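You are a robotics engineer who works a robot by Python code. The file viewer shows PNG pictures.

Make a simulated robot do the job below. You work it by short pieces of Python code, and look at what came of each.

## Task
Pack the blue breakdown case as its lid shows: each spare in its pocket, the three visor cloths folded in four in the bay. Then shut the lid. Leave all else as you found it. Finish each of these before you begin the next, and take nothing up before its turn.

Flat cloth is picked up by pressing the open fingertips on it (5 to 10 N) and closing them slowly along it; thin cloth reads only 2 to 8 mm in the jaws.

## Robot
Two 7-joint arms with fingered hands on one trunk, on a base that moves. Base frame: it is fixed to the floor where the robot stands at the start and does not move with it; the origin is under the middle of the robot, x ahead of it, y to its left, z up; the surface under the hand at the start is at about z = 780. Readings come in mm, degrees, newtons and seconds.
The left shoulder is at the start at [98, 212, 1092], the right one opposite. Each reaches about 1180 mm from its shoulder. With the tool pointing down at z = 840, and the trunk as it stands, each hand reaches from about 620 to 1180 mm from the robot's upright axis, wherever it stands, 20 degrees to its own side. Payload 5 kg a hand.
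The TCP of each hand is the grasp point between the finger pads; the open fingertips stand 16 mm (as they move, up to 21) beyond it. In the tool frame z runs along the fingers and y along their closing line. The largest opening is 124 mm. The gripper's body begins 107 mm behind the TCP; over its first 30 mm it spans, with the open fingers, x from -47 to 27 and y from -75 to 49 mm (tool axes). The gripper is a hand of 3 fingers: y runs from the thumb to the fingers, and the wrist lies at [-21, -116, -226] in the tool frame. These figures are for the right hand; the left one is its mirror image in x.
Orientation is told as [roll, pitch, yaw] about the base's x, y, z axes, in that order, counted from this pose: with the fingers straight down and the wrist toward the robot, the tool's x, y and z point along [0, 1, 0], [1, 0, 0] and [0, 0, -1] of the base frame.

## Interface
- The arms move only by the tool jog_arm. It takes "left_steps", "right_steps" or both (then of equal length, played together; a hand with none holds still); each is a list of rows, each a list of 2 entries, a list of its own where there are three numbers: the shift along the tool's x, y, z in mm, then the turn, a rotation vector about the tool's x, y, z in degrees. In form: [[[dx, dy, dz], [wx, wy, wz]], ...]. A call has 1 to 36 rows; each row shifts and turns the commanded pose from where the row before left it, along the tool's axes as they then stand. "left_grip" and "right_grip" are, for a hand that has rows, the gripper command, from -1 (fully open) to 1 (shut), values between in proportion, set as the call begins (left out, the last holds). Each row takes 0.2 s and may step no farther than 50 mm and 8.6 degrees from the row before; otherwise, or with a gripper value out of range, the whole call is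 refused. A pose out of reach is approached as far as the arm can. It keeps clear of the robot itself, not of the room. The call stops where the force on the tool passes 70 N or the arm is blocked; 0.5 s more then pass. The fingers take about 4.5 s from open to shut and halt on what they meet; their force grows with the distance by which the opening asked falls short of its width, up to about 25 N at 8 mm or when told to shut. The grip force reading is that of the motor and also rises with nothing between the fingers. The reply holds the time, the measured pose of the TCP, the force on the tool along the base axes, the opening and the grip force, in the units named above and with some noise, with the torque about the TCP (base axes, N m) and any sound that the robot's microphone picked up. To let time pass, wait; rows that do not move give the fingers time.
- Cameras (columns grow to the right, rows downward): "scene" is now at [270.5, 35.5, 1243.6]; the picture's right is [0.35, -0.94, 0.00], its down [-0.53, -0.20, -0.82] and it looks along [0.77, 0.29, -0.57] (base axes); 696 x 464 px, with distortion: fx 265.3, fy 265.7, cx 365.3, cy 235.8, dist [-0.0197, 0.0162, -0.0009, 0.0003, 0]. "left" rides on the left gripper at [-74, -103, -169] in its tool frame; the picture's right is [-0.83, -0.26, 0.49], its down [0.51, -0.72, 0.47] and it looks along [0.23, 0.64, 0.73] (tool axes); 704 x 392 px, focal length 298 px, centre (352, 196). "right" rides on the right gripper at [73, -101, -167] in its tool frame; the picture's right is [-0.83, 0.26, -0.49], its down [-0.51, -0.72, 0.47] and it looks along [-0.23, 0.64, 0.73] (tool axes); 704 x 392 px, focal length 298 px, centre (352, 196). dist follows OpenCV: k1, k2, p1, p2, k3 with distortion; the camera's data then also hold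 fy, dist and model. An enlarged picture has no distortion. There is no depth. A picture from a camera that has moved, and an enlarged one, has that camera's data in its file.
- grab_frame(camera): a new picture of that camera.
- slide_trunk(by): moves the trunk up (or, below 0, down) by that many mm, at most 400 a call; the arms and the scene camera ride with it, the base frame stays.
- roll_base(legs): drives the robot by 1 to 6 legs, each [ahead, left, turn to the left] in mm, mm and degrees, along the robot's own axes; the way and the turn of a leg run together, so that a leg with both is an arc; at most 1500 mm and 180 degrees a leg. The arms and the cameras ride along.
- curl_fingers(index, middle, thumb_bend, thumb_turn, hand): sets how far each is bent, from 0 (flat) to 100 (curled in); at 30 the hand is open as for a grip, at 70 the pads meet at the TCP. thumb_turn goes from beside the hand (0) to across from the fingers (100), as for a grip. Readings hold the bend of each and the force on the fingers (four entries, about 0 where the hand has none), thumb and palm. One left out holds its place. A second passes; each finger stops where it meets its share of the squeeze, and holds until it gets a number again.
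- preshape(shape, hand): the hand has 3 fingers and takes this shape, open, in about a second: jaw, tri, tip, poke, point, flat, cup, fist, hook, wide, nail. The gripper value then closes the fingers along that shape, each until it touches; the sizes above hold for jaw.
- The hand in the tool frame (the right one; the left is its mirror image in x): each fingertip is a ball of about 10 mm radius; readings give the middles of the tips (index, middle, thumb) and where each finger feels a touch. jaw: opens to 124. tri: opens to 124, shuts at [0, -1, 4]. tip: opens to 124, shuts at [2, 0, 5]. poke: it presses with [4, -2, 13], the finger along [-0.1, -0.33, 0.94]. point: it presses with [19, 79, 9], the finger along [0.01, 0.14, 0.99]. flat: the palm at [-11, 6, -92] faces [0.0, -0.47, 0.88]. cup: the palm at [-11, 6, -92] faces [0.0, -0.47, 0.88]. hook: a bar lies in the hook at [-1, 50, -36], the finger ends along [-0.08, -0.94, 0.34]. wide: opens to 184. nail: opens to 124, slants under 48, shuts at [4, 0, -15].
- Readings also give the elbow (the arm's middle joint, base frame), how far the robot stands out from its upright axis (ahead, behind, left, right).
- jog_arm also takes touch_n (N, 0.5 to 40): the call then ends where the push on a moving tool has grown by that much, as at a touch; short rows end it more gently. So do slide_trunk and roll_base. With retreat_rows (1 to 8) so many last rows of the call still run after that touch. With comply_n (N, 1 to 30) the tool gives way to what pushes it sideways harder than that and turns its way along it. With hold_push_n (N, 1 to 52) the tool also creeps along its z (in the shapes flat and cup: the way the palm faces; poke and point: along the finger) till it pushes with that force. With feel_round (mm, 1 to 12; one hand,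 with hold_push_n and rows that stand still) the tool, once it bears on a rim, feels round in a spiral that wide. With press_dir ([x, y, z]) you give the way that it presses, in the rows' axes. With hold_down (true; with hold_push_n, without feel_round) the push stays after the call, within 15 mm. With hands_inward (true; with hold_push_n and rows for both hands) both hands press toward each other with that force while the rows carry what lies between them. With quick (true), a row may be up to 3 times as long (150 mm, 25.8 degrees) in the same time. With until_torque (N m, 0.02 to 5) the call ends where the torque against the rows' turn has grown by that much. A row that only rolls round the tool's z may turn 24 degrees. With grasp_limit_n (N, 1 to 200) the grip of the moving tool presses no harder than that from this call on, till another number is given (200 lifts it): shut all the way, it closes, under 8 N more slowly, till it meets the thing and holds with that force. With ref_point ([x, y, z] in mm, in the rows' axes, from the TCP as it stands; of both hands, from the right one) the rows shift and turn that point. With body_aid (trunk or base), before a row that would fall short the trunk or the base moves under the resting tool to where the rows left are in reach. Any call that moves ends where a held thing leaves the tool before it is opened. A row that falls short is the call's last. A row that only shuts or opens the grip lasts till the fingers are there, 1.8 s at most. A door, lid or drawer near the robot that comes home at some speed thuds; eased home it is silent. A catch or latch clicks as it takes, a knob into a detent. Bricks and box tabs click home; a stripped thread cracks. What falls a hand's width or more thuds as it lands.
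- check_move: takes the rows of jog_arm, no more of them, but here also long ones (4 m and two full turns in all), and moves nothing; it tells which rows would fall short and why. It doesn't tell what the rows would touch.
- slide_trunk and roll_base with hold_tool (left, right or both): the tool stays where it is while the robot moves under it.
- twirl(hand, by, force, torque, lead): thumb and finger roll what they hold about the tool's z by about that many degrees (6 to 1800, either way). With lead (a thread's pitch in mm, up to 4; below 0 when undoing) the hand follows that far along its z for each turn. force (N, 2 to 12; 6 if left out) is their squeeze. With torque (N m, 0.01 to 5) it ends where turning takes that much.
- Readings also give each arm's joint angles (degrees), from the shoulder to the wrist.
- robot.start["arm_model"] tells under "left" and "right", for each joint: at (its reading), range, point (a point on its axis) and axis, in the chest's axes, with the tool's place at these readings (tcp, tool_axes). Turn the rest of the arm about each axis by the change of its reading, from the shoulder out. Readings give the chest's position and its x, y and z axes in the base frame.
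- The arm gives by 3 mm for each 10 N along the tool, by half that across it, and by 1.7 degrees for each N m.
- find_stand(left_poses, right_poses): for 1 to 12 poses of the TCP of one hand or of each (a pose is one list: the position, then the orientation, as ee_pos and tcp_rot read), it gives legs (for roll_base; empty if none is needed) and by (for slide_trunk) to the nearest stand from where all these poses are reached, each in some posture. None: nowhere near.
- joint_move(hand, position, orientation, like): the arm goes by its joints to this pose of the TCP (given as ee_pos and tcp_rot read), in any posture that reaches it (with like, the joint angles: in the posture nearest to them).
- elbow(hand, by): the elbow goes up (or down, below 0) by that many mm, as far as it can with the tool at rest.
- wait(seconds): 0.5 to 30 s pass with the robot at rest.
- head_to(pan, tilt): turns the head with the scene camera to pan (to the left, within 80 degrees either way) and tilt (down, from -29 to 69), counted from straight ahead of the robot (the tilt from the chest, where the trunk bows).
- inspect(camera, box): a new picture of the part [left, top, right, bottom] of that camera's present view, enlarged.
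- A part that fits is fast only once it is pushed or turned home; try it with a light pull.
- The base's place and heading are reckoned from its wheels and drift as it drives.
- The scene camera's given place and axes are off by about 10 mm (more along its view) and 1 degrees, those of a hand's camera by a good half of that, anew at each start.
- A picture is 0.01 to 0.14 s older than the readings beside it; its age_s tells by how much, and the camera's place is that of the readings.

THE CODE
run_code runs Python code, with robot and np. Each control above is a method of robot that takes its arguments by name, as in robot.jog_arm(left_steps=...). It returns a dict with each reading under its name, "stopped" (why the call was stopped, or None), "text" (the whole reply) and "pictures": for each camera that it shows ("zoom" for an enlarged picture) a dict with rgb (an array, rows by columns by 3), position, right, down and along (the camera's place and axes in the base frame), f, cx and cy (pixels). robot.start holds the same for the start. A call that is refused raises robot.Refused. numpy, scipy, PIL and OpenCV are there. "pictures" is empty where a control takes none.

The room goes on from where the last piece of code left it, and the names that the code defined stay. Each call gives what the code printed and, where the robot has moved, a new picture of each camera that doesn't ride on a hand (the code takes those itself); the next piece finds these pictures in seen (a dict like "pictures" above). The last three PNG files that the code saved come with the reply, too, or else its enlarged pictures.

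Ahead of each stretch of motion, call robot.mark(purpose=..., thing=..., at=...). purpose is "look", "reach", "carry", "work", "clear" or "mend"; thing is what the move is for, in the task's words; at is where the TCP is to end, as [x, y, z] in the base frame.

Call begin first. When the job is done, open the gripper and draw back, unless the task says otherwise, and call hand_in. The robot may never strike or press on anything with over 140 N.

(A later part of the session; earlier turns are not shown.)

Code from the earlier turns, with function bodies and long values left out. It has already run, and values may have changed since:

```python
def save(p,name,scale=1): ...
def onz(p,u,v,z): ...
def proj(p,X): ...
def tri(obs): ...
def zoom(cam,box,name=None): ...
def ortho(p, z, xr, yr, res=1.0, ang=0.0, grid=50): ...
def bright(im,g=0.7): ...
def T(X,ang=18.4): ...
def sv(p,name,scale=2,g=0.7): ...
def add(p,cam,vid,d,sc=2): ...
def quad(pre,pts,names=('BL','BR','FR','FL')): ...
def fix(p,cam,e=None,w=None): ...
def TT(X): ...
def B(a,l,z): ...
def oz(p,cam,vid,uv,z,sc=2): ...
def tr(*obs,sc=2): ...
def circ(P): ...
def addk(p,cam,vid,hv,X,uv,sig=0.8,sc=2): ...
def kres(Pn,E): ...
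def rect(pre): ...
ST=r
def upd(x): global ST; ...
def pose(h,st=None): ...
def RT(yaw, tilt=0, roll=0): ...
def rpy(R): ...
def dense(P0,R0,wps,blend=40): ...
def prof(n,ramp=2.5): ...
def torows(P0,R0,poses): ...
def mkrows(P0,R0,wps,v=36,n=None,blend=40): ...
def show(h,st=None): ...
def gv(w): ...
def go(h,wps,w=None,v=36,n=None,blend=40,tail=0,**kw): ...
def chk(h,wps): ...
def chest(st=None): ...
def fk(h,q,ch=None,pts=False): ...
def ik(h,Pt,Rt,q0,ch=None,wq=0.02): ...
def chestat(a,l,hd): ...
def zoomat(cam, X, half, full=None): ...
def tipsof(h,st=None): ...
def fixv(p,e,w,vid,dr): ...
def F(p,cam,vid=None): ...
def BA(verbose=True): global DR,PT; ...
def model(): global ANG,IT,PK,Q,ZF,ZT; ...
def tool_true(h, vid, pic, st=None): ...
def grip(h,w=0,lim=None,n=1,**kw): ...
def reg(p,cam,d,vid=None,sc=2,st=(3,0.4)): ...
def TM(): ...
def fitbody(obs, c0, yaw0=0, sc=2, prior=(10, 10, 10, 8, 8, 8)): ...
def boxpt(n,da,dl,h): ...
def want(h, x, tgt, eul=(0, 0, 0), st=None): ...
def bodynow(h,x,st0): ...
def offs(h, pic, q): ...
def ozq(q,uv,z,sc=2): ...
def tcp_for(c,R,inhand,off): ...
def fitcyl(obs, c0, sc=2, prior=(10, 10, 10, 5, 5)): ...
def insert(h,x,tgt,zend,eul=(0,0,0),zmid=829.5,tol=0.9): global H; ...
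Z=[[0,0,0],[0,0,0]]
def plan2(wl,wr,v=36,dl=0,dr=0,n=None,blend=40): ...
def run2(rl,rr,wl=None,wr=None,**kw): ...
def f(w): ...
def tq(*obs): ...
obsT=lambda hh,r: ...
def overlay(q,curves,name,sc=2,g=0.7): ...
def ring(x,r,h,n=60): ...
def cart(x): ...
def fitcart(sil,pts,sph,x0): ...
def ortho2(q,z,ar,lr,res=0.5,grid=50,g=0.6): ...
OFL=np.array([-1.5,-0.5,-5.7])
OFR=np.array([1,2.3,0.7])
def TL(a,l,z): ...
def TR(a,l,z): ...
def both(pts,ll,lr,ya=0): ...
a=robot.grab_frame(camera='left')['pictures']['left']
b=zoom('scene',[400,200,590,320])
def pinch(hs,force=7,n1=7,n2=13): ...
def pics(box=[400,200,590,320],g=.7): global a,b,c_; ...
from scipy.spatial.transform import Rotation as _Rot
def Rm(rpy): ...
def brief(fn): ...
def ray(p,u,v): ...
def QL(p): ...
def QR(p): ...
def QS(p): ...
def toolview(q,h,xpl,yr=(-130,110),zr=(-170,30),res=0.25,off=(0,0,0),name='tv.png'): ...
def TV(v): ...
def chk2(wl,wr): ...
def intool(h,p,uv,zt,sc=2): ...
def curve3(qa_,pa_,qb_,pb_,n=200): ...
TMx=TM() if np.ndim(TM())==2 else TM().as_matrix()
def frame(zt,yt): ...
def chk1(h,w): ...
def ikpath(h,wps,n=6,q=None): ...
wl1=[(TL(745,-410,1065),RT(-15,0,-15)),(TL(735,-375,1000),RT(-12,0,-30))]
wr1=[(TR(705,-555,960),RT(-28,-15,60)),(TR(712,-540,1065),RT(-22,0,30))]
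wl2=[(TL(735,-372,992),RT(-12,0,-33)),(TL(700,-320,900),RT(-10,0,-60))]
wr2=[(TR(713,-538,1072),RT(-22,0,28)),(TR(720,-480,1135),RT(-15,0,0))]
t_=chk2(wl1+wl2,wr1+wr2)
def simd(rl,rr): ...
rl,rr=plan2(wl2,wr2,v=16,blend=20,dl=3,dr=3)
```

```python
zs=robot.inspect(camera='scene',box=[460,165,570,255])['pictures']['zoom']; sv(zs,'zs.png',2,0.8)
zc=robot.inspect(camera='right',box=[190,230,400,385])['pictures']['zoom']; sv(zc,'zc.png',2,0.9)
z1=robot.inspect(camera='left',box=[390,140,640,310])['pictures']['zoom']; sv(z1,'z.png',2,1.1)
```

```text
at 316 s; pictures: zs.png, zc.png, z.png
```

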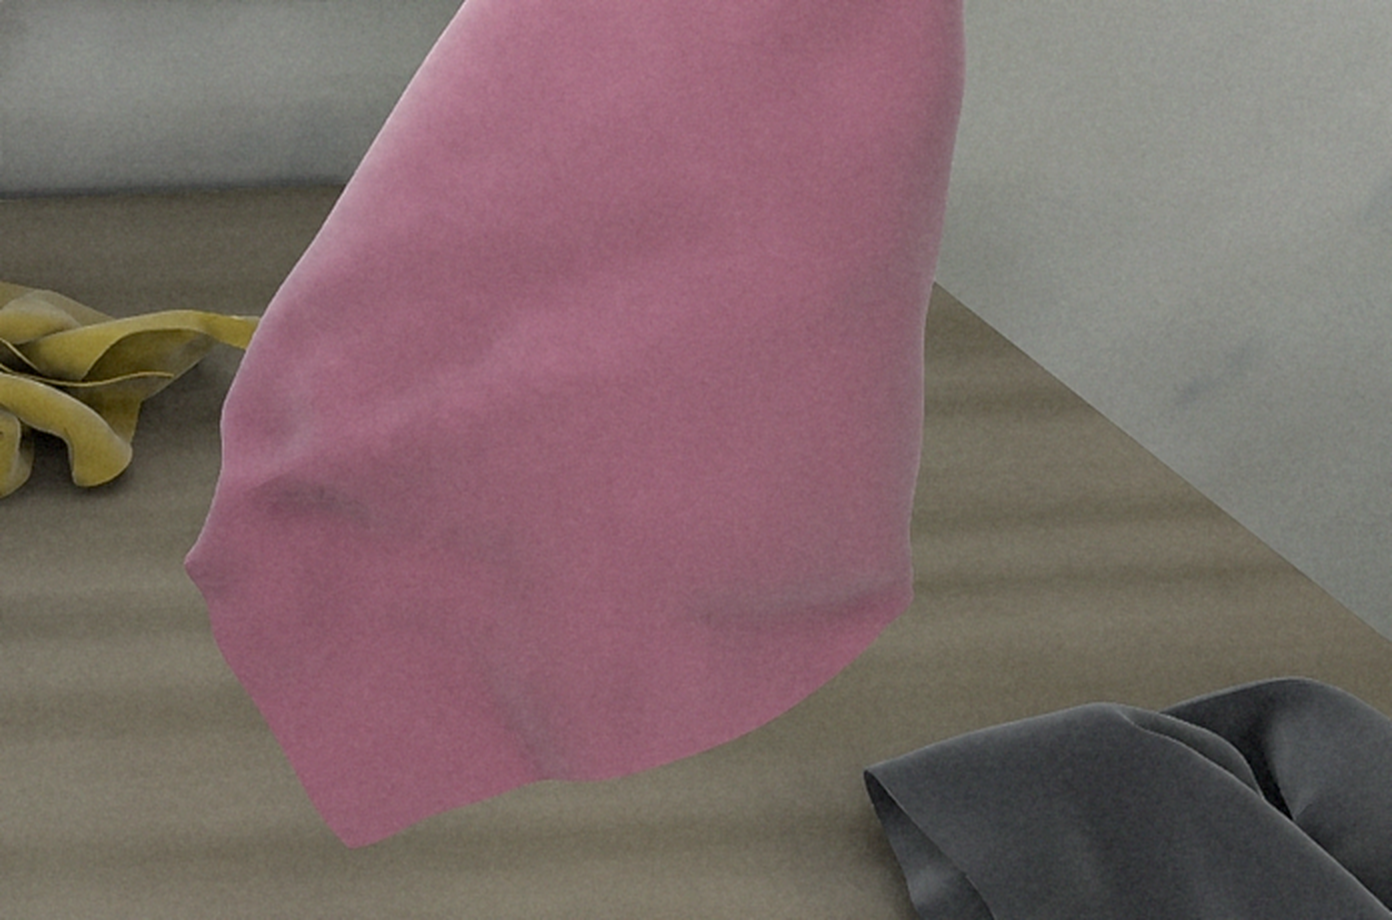

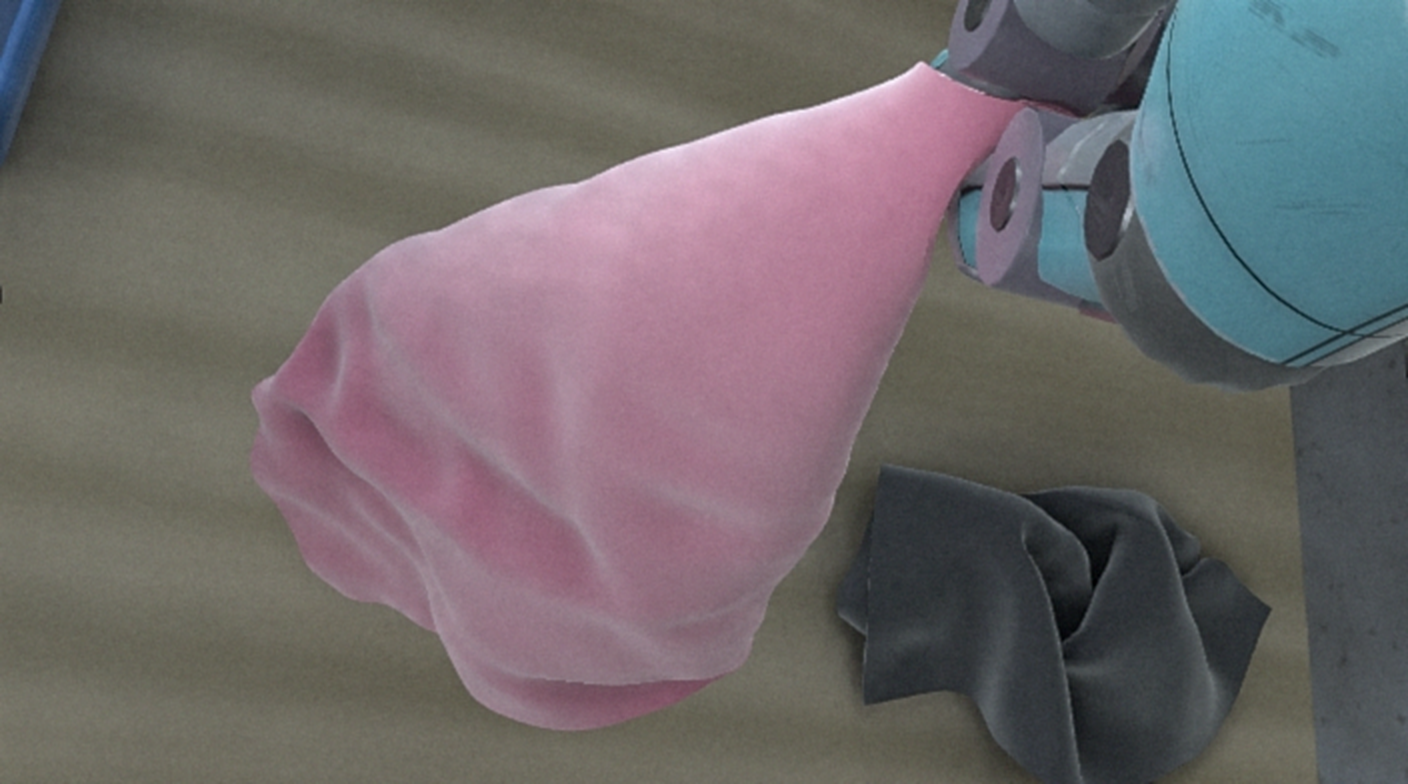

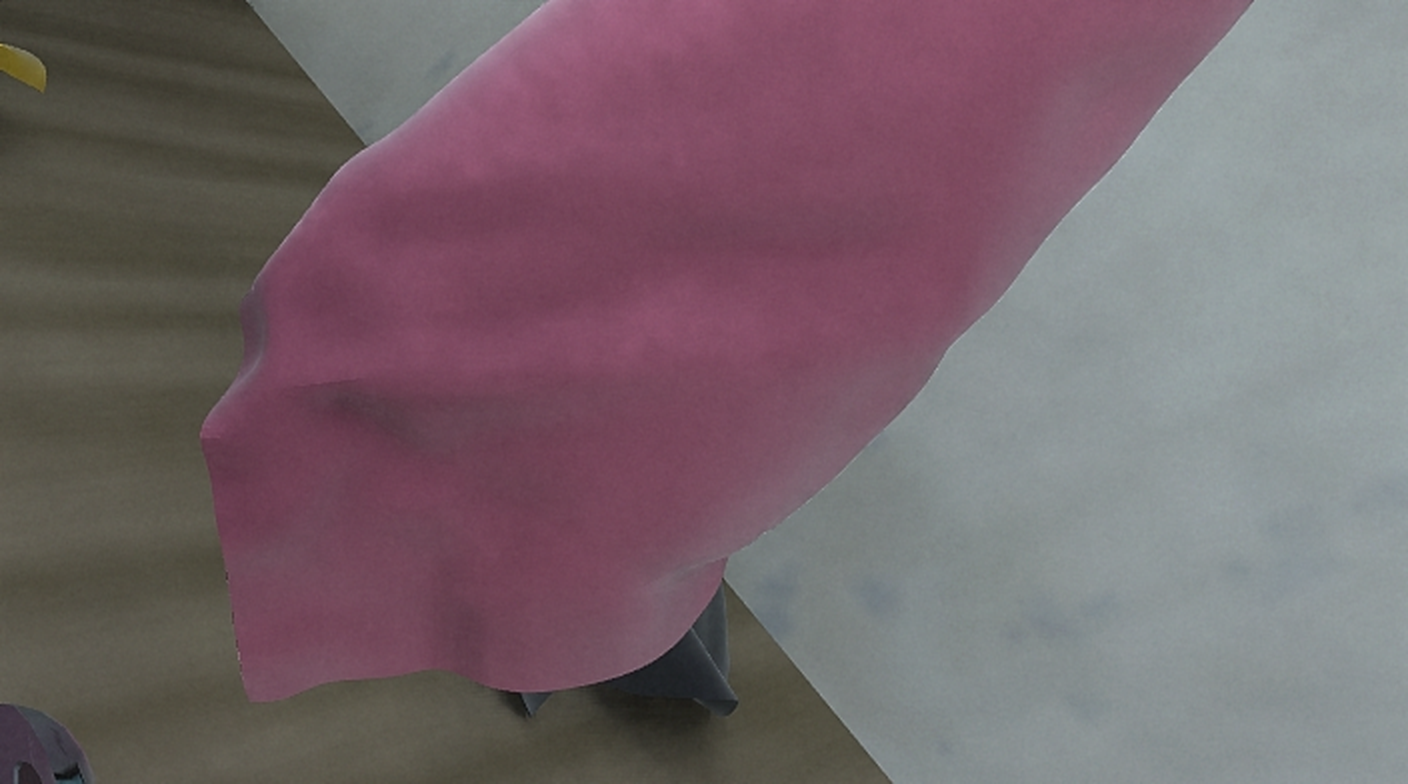

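```python
print(ST['right_joint angles'],ST['left_joint angles'])
Pr0=TR(720,-480,1135)
w=[(Pr0,RT(-60,-15)),(Pr0,RT(-105,-25)),(Pr0,RT(-150,-27)),(Pr0,RT(-195,-27)),(Pr0,RT(-240,-27)),(Pr0,RT(-285,-27))]
print(chk1('right',w)); ikpath('right',w)
for yw in (30,50,70,90,110):
    w=[(TL(660,-380,890),RT(min(yw,40),0,-65)),(TL(680,-440,890),RT(yw,0,-65))]
    print(yw,chk1('left',w)); ikpath('left',w)
```

```text
[151.0, 58.3, -88.8, 104.9, -102.0, 87.3, -125.0] [114.3, 39.6, -87.9, 114.1, 39.0, -30.1, 116.3]
every row is in reach
   [152.  49. -92.  93. -94. 110. -86.] 0.0
   [156.  47. -98.  87. -79. 114. -42.] 0.0
   [ 158.   46. -102.   86.  -68.  113.    5.] 0.0
   [ 160.   44. -106.   83.  -59.  108.   49.] 0.0
   [ 162.   43. -111.   80.  -55.   99.   91.] 0.0
   [ 165.   42. -117.   79.  -55.   90.  132.] 0.0
30 every row is in reach
   [ 98.  19. -80. 122.  -2. -89. 149.] 0.0
   [ 99.  12. -80. 114.  -2. -87. 149.] 0.0
50 every row is in reach
   [  98.   14.  -81.  120.   -6. -101.  152.] 0.0
   [  98.    2.  -81.  107.   -9. -109.  155.] 0.0
70 every row is in reach
   [  98.   14.  -81.  120.   -6. -101.  152.] 0.0
   [  77.  -15.  -63.   96.  -45. -114.  137.] 0.0
90 left hand would fall short: row 2 (row 2: joint 2, 6 at its end (1 is at the shoulder); short by 9.0 mm and 7.0 degrees; the last pose is in reach with the trunk moved by -50.0 mm; with body_aid the robot looks for a place from which the rows are in reach)
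   [  98.   14.  -81.  120.   -6. -101.  152.] 0.0
   [  71.  -22.  -58.   87.  -62. -114.  139.] 32.8
110 left hand would fall short: row 2 (row 2: joint 2, 6 at its end (1 is at the shoulder); short by 24.0 mm and 26.0 degrees; no clear posture reaches the last pose from here; it does with the base 0.0 mm ahead and -100.0 to the left; it does with the tool turned by [-10.0, 6.0, -10.0] degrees about the base axes; with body_aid the robot looks for a place from which the rows are in reach)
   [  98.   14.  -81.  120.   -6. -101.  152.] 0.0
   [  69.  -22.  -56.   83.  -70. -114.  145.] 95.6
at 322 s; pictures: scene
```

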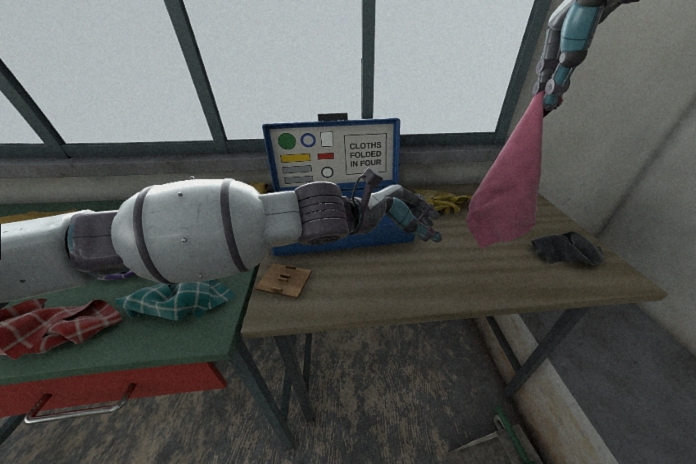

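```python
robot.mark(purpose='work', thing='pink visor cloth: turn its free corner to the left hand', at=list(map(float,Pr0)))
go('right',w0:=[(Pr0,RT(-60,-17)),(Pr0,RT(-105,-27)),(Pr0,RT(-160,-27))],v=30,tail=3)
pics([420,70,580,290],0.8)
```

```text
right t 328.3 T [ 719.2 -483.  1133.7] rpy [   0.3   27.  -160. ] w 0.0 gf 25.5 F [0.7, 0.5, -0.6] stop None chest z 1103.2
at 330 s; pictures: scene, a.png, c.png, b.png
```

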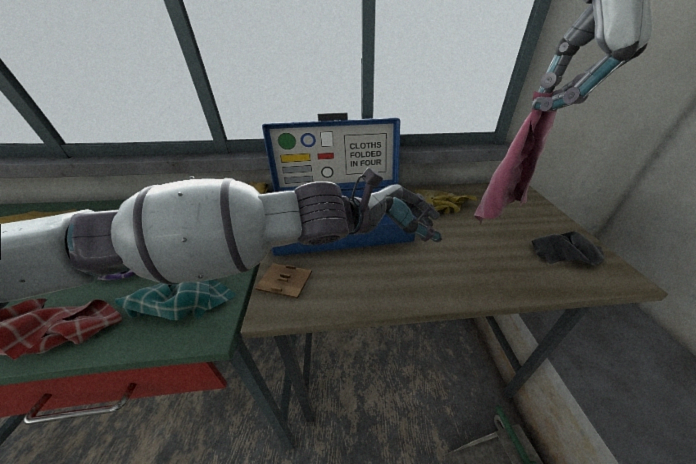

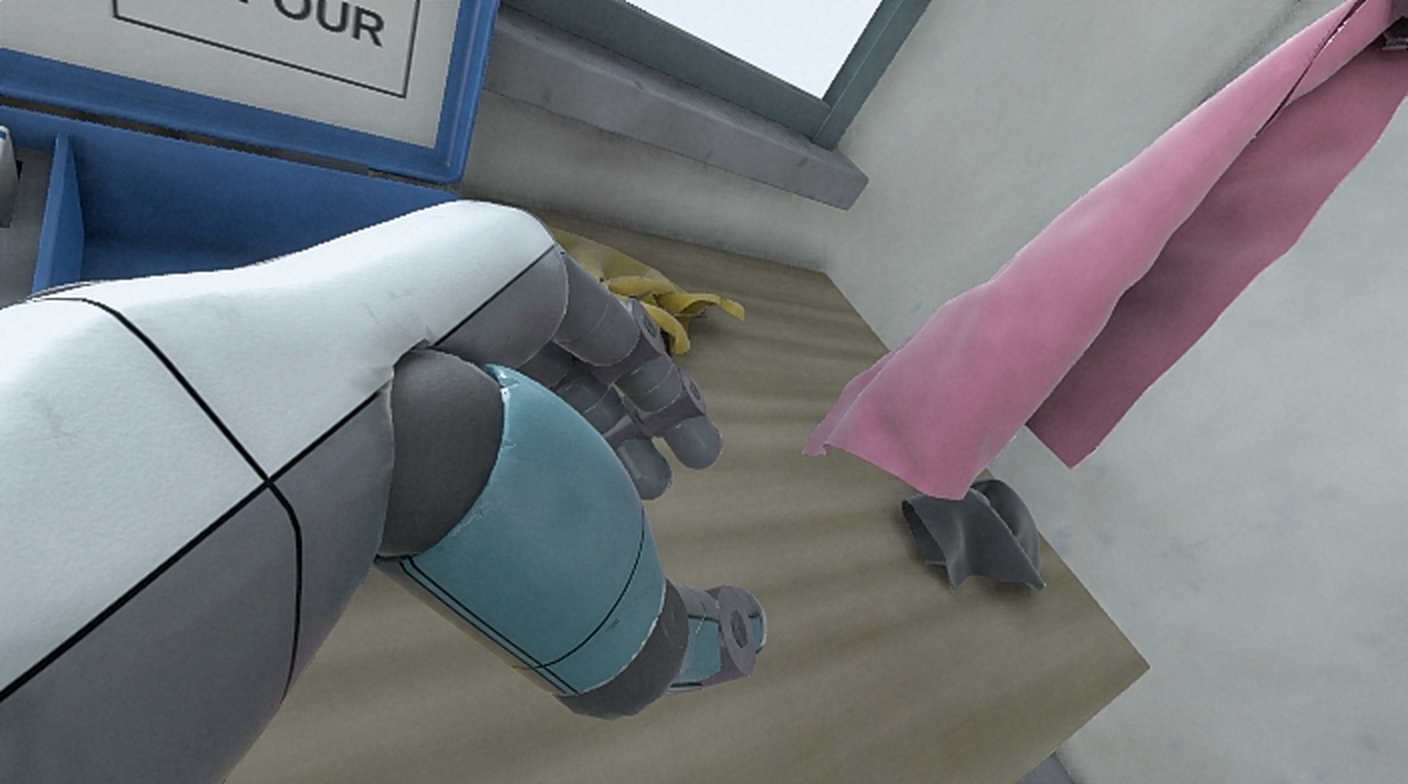

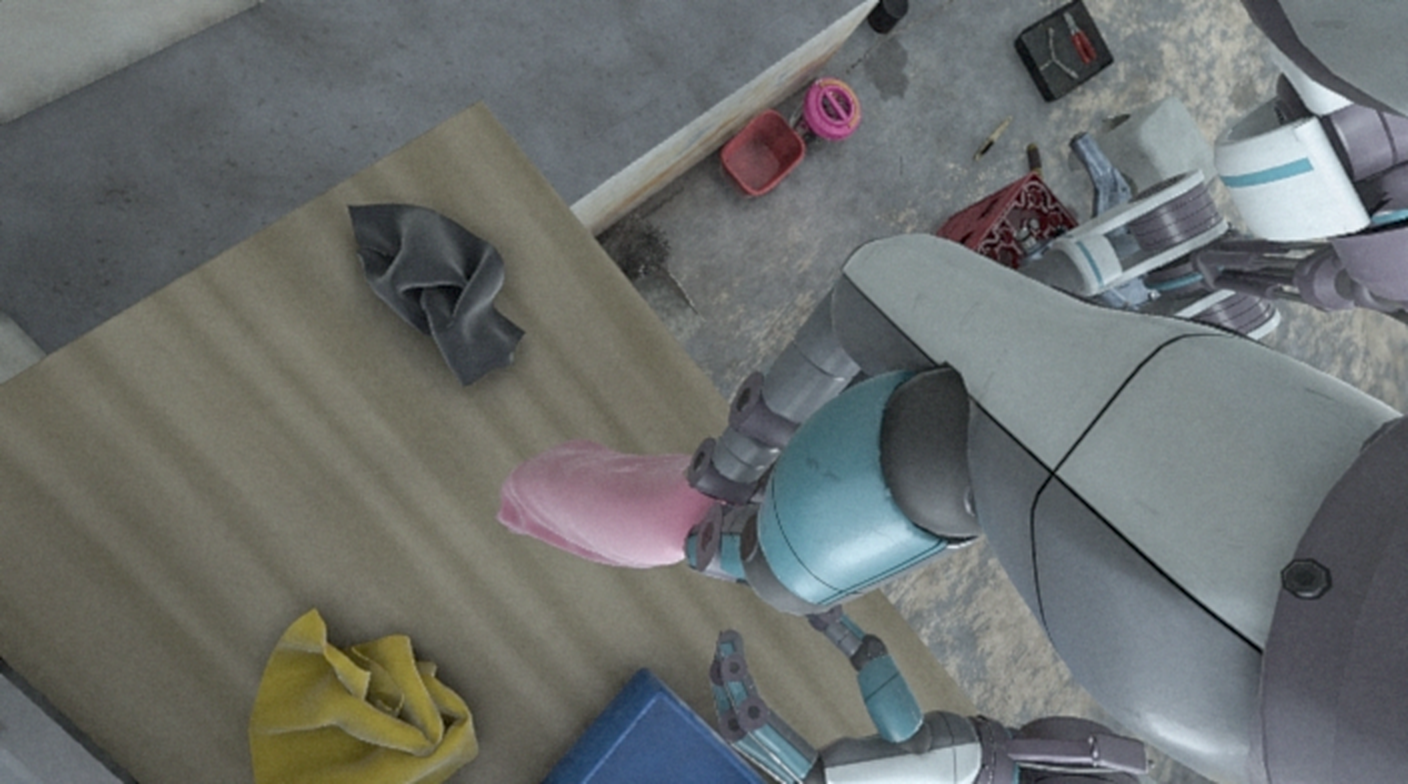

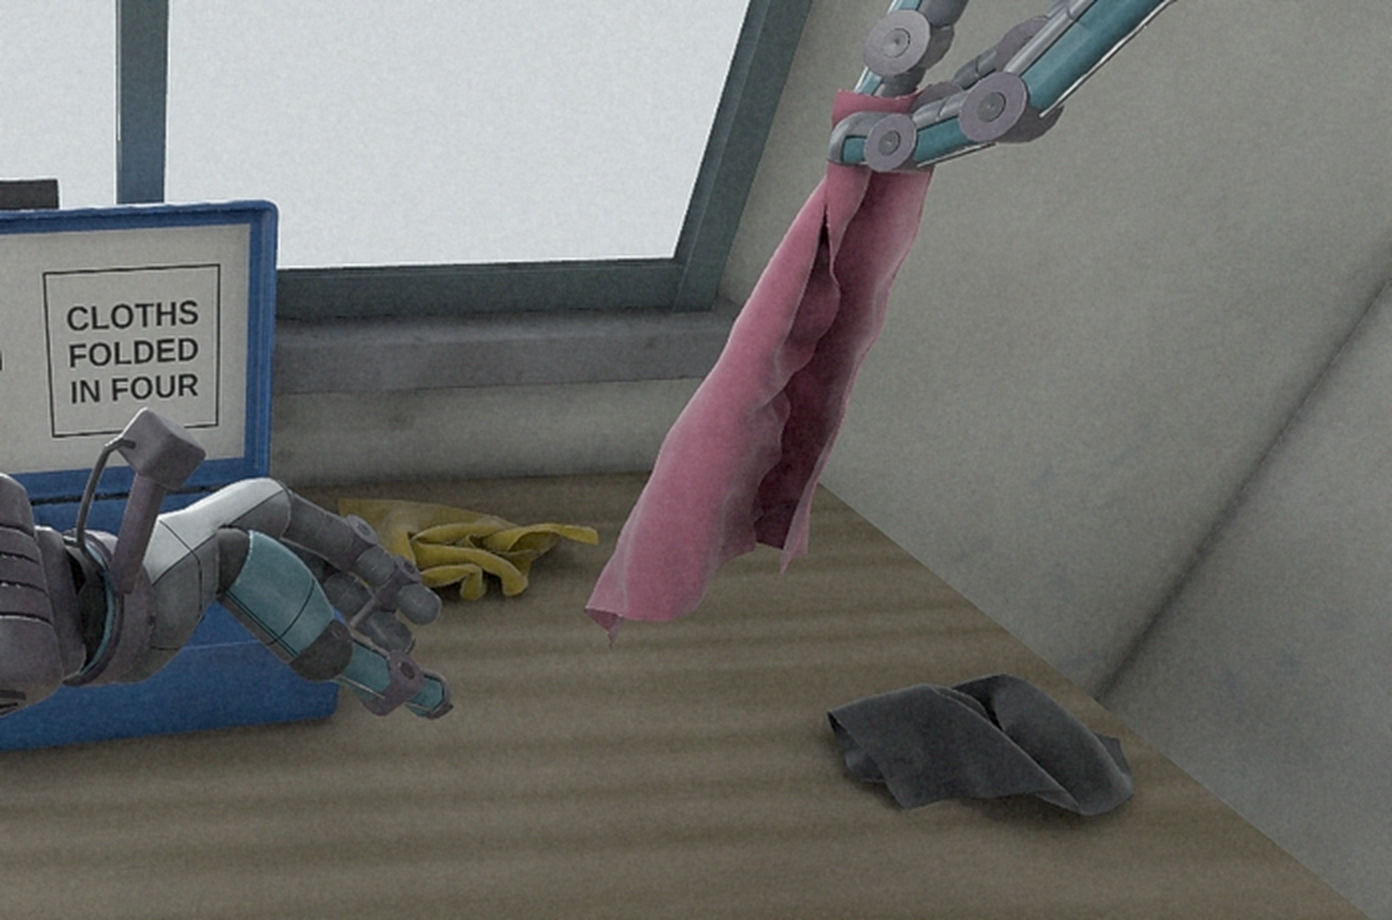

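```python
zt_=robot.inspect(camera='scene',box=[505,80,575,150])['pictures']['zoom']; sv(zt_,'zt.png',2,0.6)
zs=robot.inspect(camera='scene',box=[465,140,545,230])['pictures']['zoom']; sv(zs,'zs.png',2,0.55)
z1=robot.inspect(camera='left',box=[390,0,704,270])['pictures']['zoom']; sv(z1,'z.png',2,0.8)
```

```text
at 336 s; pictures: zt.png, zs.png, z.png
```

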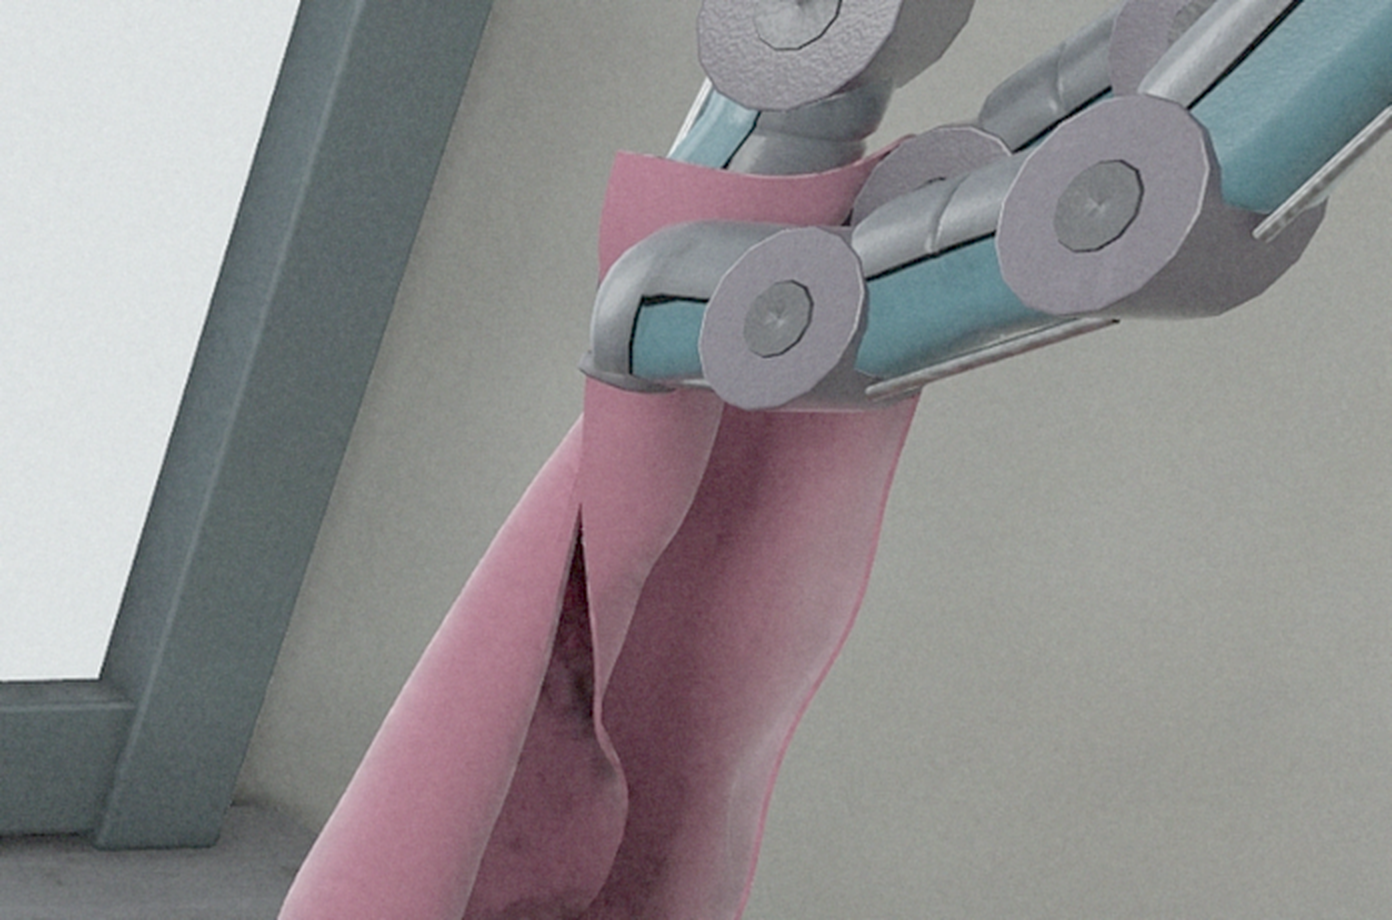

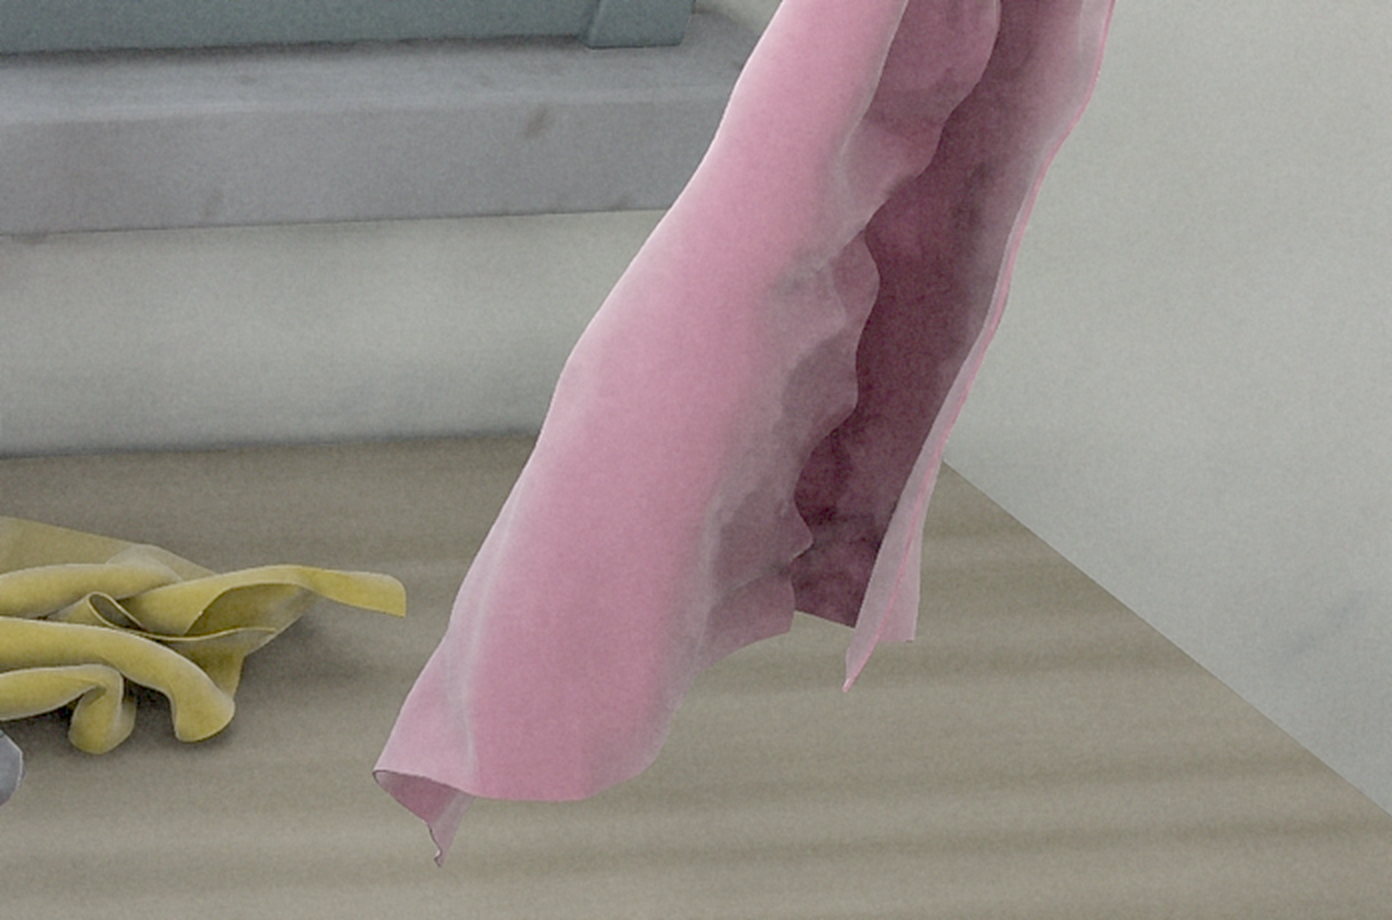

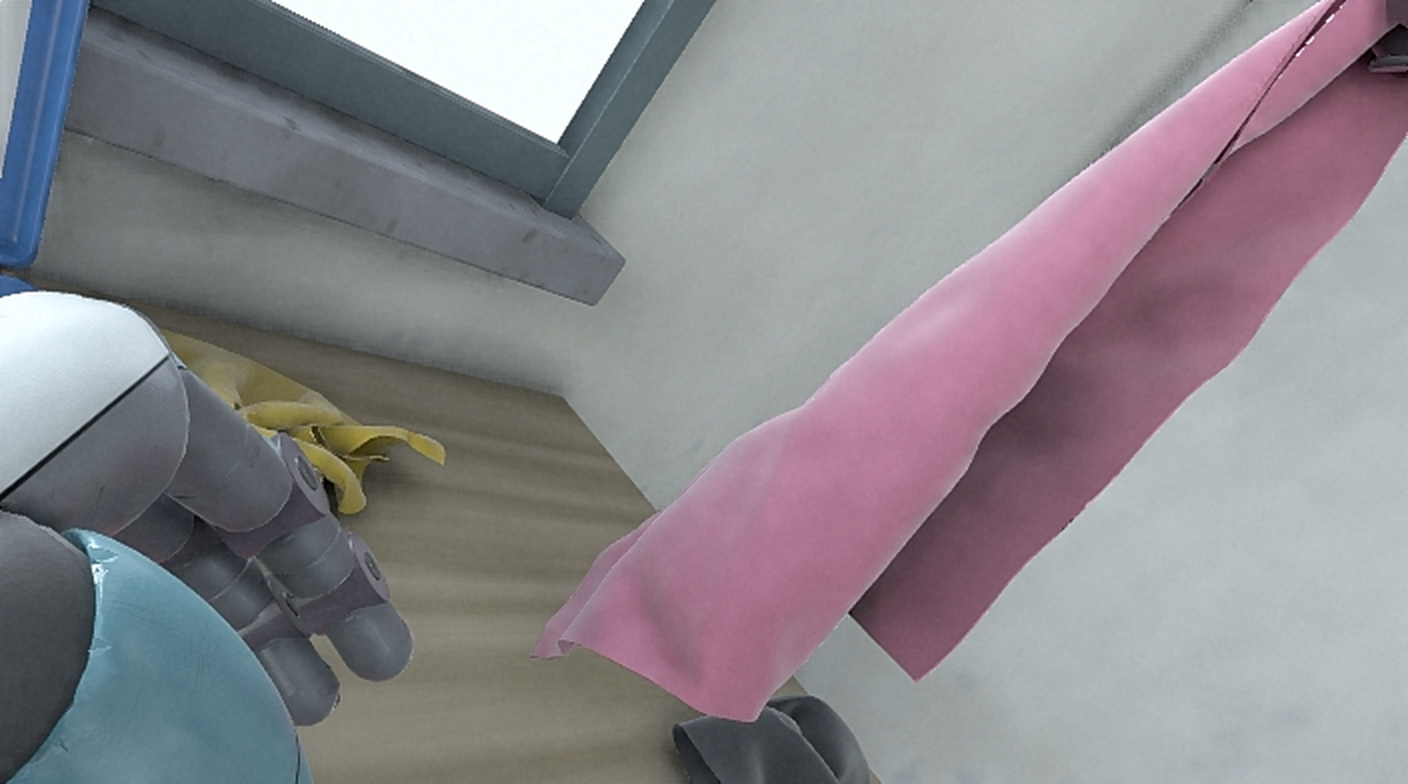

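```python
x_=robot.inspect(camera='scene',box=[465,140,545,230])['pictures']['zoom']
qs_=QS(zs); ql_=QL(z1)
print('B',tq((qs_,(847,692)),(ql_,(917,682))))
CBl=[(917,682),(1030,555),(1090,500),(1200,385),(1240,352),(1310,260),(1360,205)]
for r in curve3(qs_,[(880,630),(910,540),(935,470),(985,350),(1010,270),(1045,170)],ql_,CBl): print('CB',r)
for r in curve3(ql_,[(880,645),(850,612)],qs_,[(847,692),(870,660),(915,638),(920,560)]): print('BA',r)
print('A',tq((qs_,(438,866)),(ql_,(531,658))))
for r in curve3(qs_,[(585,798),(660,755),(690,680)],ql_,[(575,645),(705,713),(755,720),(800,665),(850,610)]): print('left flap',r)
for zz in (880,900,920): print(zz,np.round(ozq(qs_,(792,630),zz)),np.round(ozq(qs_,(857,627),zz)),np.round(ozq(qs_,(915,638),zz)))
```

```text
B (array([ 670.4, -475.6,  952.9]), [0.1, 0.1])
CB ([674.0, -480.0, 965.0], 0.1, [948.0, 648.0])
CB ([677.0, -481.0, 981.0], 0.3, [989.0, 602.0])
CB ([680.0, -483.0, 994.0], 0.2, [1023.0, 563.0])
CB ([683.0, -485.0, 1017.0], 0.0, [1092.0, 498.0])
CB ([685.0, -485.0, 1031.0], 0.1, [1135.0, 453.0])
CB ([688.0, -486.0, 1048.0], 0.1, [1192.0, 394.0])
BA ([689.0, -493.0, 946.0], 0.0, [865.0, 667.0])
BA ([709.0, -517.0, 938.0], 0.0, [906.0, 643.0])
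A (array([ 763.9, -467.4,  845.1]), [0.3, 0.3])
left flap ([682.0, -439.0, 923.0], 0.1, [755.0, 719.0])
left flap ([689.0, -456.0, 928.0], 0.1, [782.0, 687.0])
left flap ([692.0, -459.0, 943.0], 0.0, [817.0, 646.0])
880 [ 807. -569.  880.] [ 806. -586.  880.] [ 800. -598.  880.]
900 [ 775. -544.  900.] [ 775. -560.  900.] [ 769. -571.  900.]
920 [ 744. -519.  920.] [ 744. -534.  920.] [ 738. -544.  920.]
at 339 s; pictures: 508_zoom.png
```

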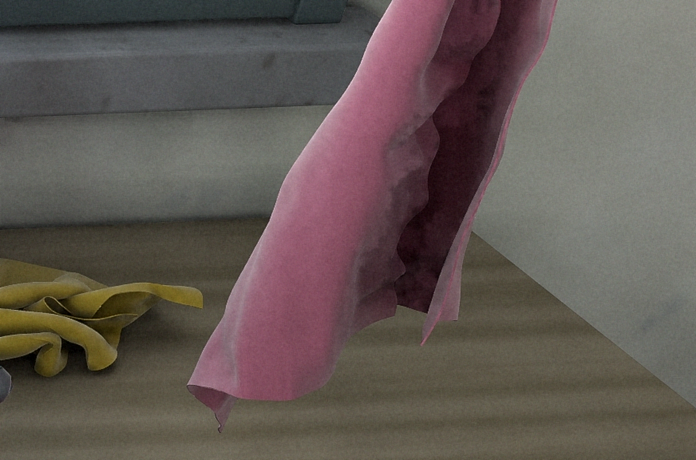

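```python
Rg=RT(42,0,-72); RgT=TMx.T@Rg; print(np.round(RgT,2))
Bp=np.array([679,-451,953.])
pre=Bp+np.array([0,0,13])-62*RgT[:,2]-8*RgT[:,1]
wl=[(TL(650,-360,935),RT(18,0,-68)),(TL(*pre),Rg)]; wr=[(Pr0,RT(-175,-27)),(Pr0,RT(-190,-27))]
t_=chk2(wl+[(TL(*(pre+70*RgT[:,2])),Rg)],wr+[wr[-1]]); print(t_); ikpath('left',wl)
if t_.strip()=='every row is in reach':
    robot.mark(purpose='reach', thing='pink visor cloth: second corner', at=list(map(float,TL(*Bp))))
    rl,rr=plan2(wl,wr,v=24,blend=40)
    run2(rl+[Z]*3,rr+[Z]*3,wl=28)
    pics([440,120,560,250],0.7)
```

```text
[[-0.2  0.7  0.6]
 [ 0.2  0.7 -0.7]
 [-0.9  0.  -0.3]]
every row is in reach
   [100.  27. -77. 127.   5. -74. 145.] 0.0
   [ 102.    7.  -78.  121.   -8. -108.  153.] 0.0
left t 346.4 T [ 635.2 -411.6  990.6] rpy [-71.9  -0.1  41.6] w 26.3 gf 0.0 F [0.7, 1.2, -0.8] stop None chest z 1102.9
right t 346.4 T [ 718.9 -482.5 1134.5] rpy [  -0.1   26.9 -190. ] w 0.0 gf 25.0 F [0.8, -0.6, -0.6] stop None chest z 1102.9
at 348 s; pictures: scene, a.png, c.png, b.png
```

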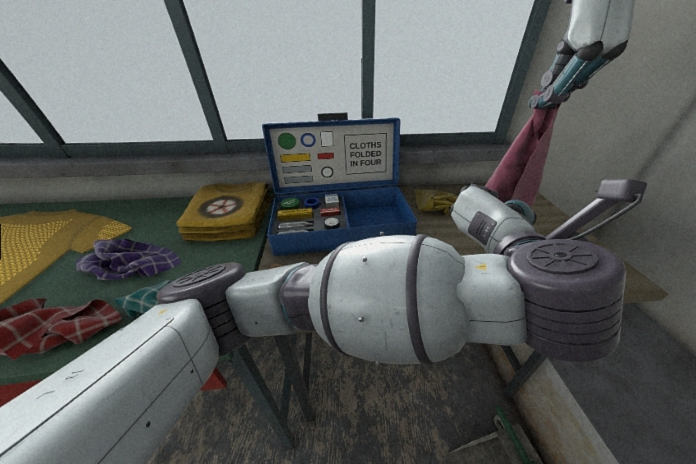

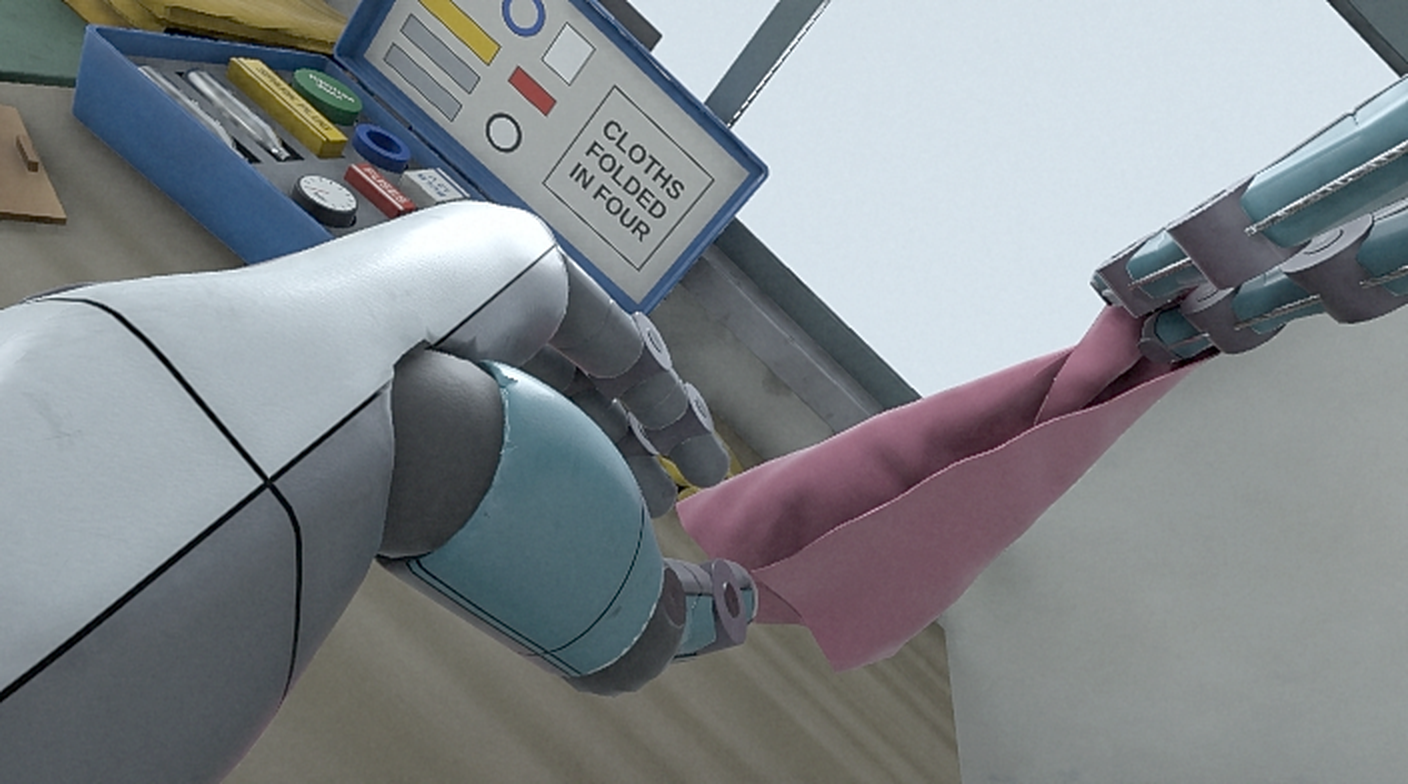

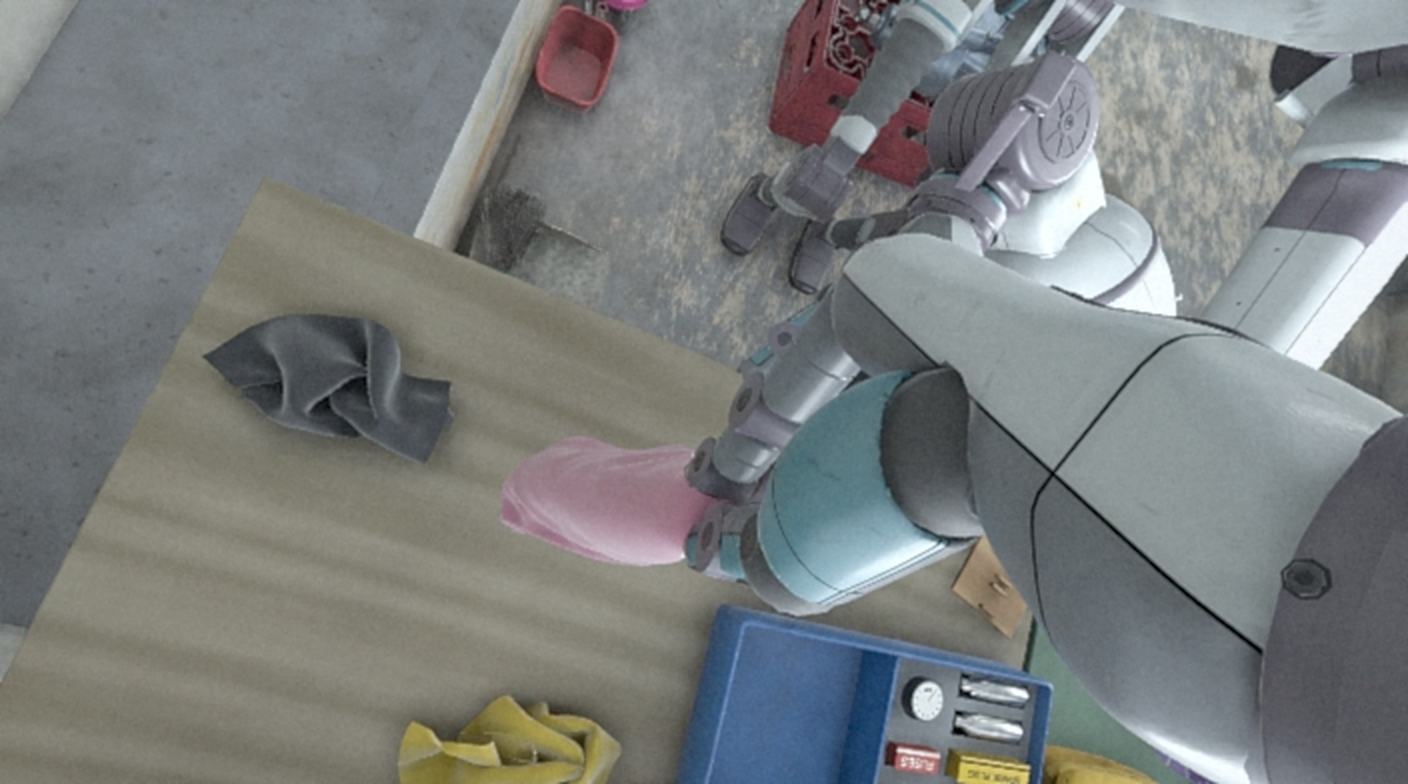

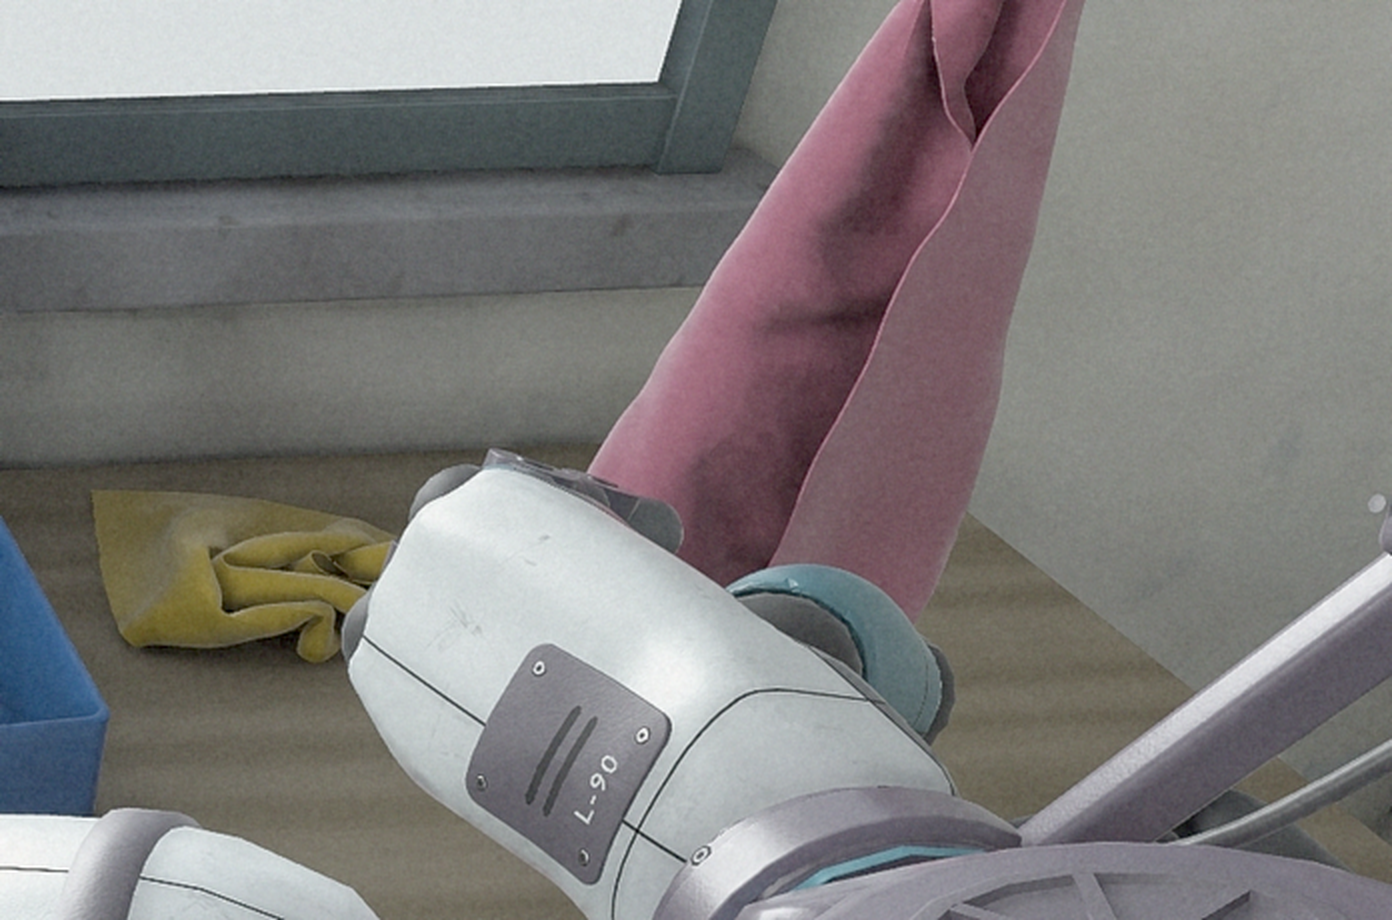

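```python
ql_=QL(a); qs_=QS(b)
print('pred px',np.round(np.array(proj(ql_,B(*Bp))).ravel()*2), np.round(np.array(proj(qs_,B(*Bp))).ravel()*2))
o_,d_=ray(ql_,750/2,573/2); X=o_+d_*((B(*Bp)-o_)@d_); print('B on ray',np.round(TT(X),1))
for r in curve3(qs_,[(775,560),(800,490),(835,420),(890,300),(920,245)],ql_,[(750,573),(790,558),(830,532),(900,497),(950,463),(1000,445),(1040,423)]): print('CB',r)
Pt,Rt=pose('left'); Pt=Pt+B(*OFL)
print('B in tool',np.round(Rt.T@(X-Pt),1))
def rot30(p):
    th=np.radians(-30); v=np.array(p[:2])-[720,-480]; return np.array([720+v[0]*np.cos(th)-v[1]*np.sin(th),-480+v[0]*np.sin(th)+v[1]*np.cos(th),p[2]])
for nm,p_ in [('CB',(674,-480,965)),('CB',(677,-481,981)),('CB',(683,-485,1017)),('BA',(689,-493,946)),('BA',(709,-517,938)),('flap',(682,-439,923)),('flap',(689,-456,928)),('flap',(692,-459,943))]:
    print(nm,np.round(Rt.T@(B(*rot30(p_))-Pt)))
z1=robot.inspect(camera='left',box=[310,200,500,345])['pictures']['zoom']; sv(z1,'z.png',2,0.7)
```

```text
pred px [744. 566.] [736. 608.]
B on ray [ 677.8 -454.6  953.3]
CB ([685.0, -462.0, 964.0], 0.0, [781.0, 561.0])
CB ([692.0, -467.0, 982.0], 0.0, [820.0, 539.0])
CB ([694.0, -470.0, 1002.0], 0.2, [861.0, 517.0])
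CB ([697.0, -475.0, 1033.0], 0.2, [928.0, 478.0])
CB ([695.0, -476.0, 1049.0], 0.1, [961.0, 459.0])
B in tool [11.1  4.7 67.9]
CB [-1.  5. 67.]
CB [-17.   5.  66.]
CB [-54.   3.  61.]
BA [11. -3. 91.]
BA [ 11. -19. 119.]
flap [41. 46. 75.]
flap [32. 32. 85.]
flap [17. 30. 84.]
at 352 s; pictures: z.png
```

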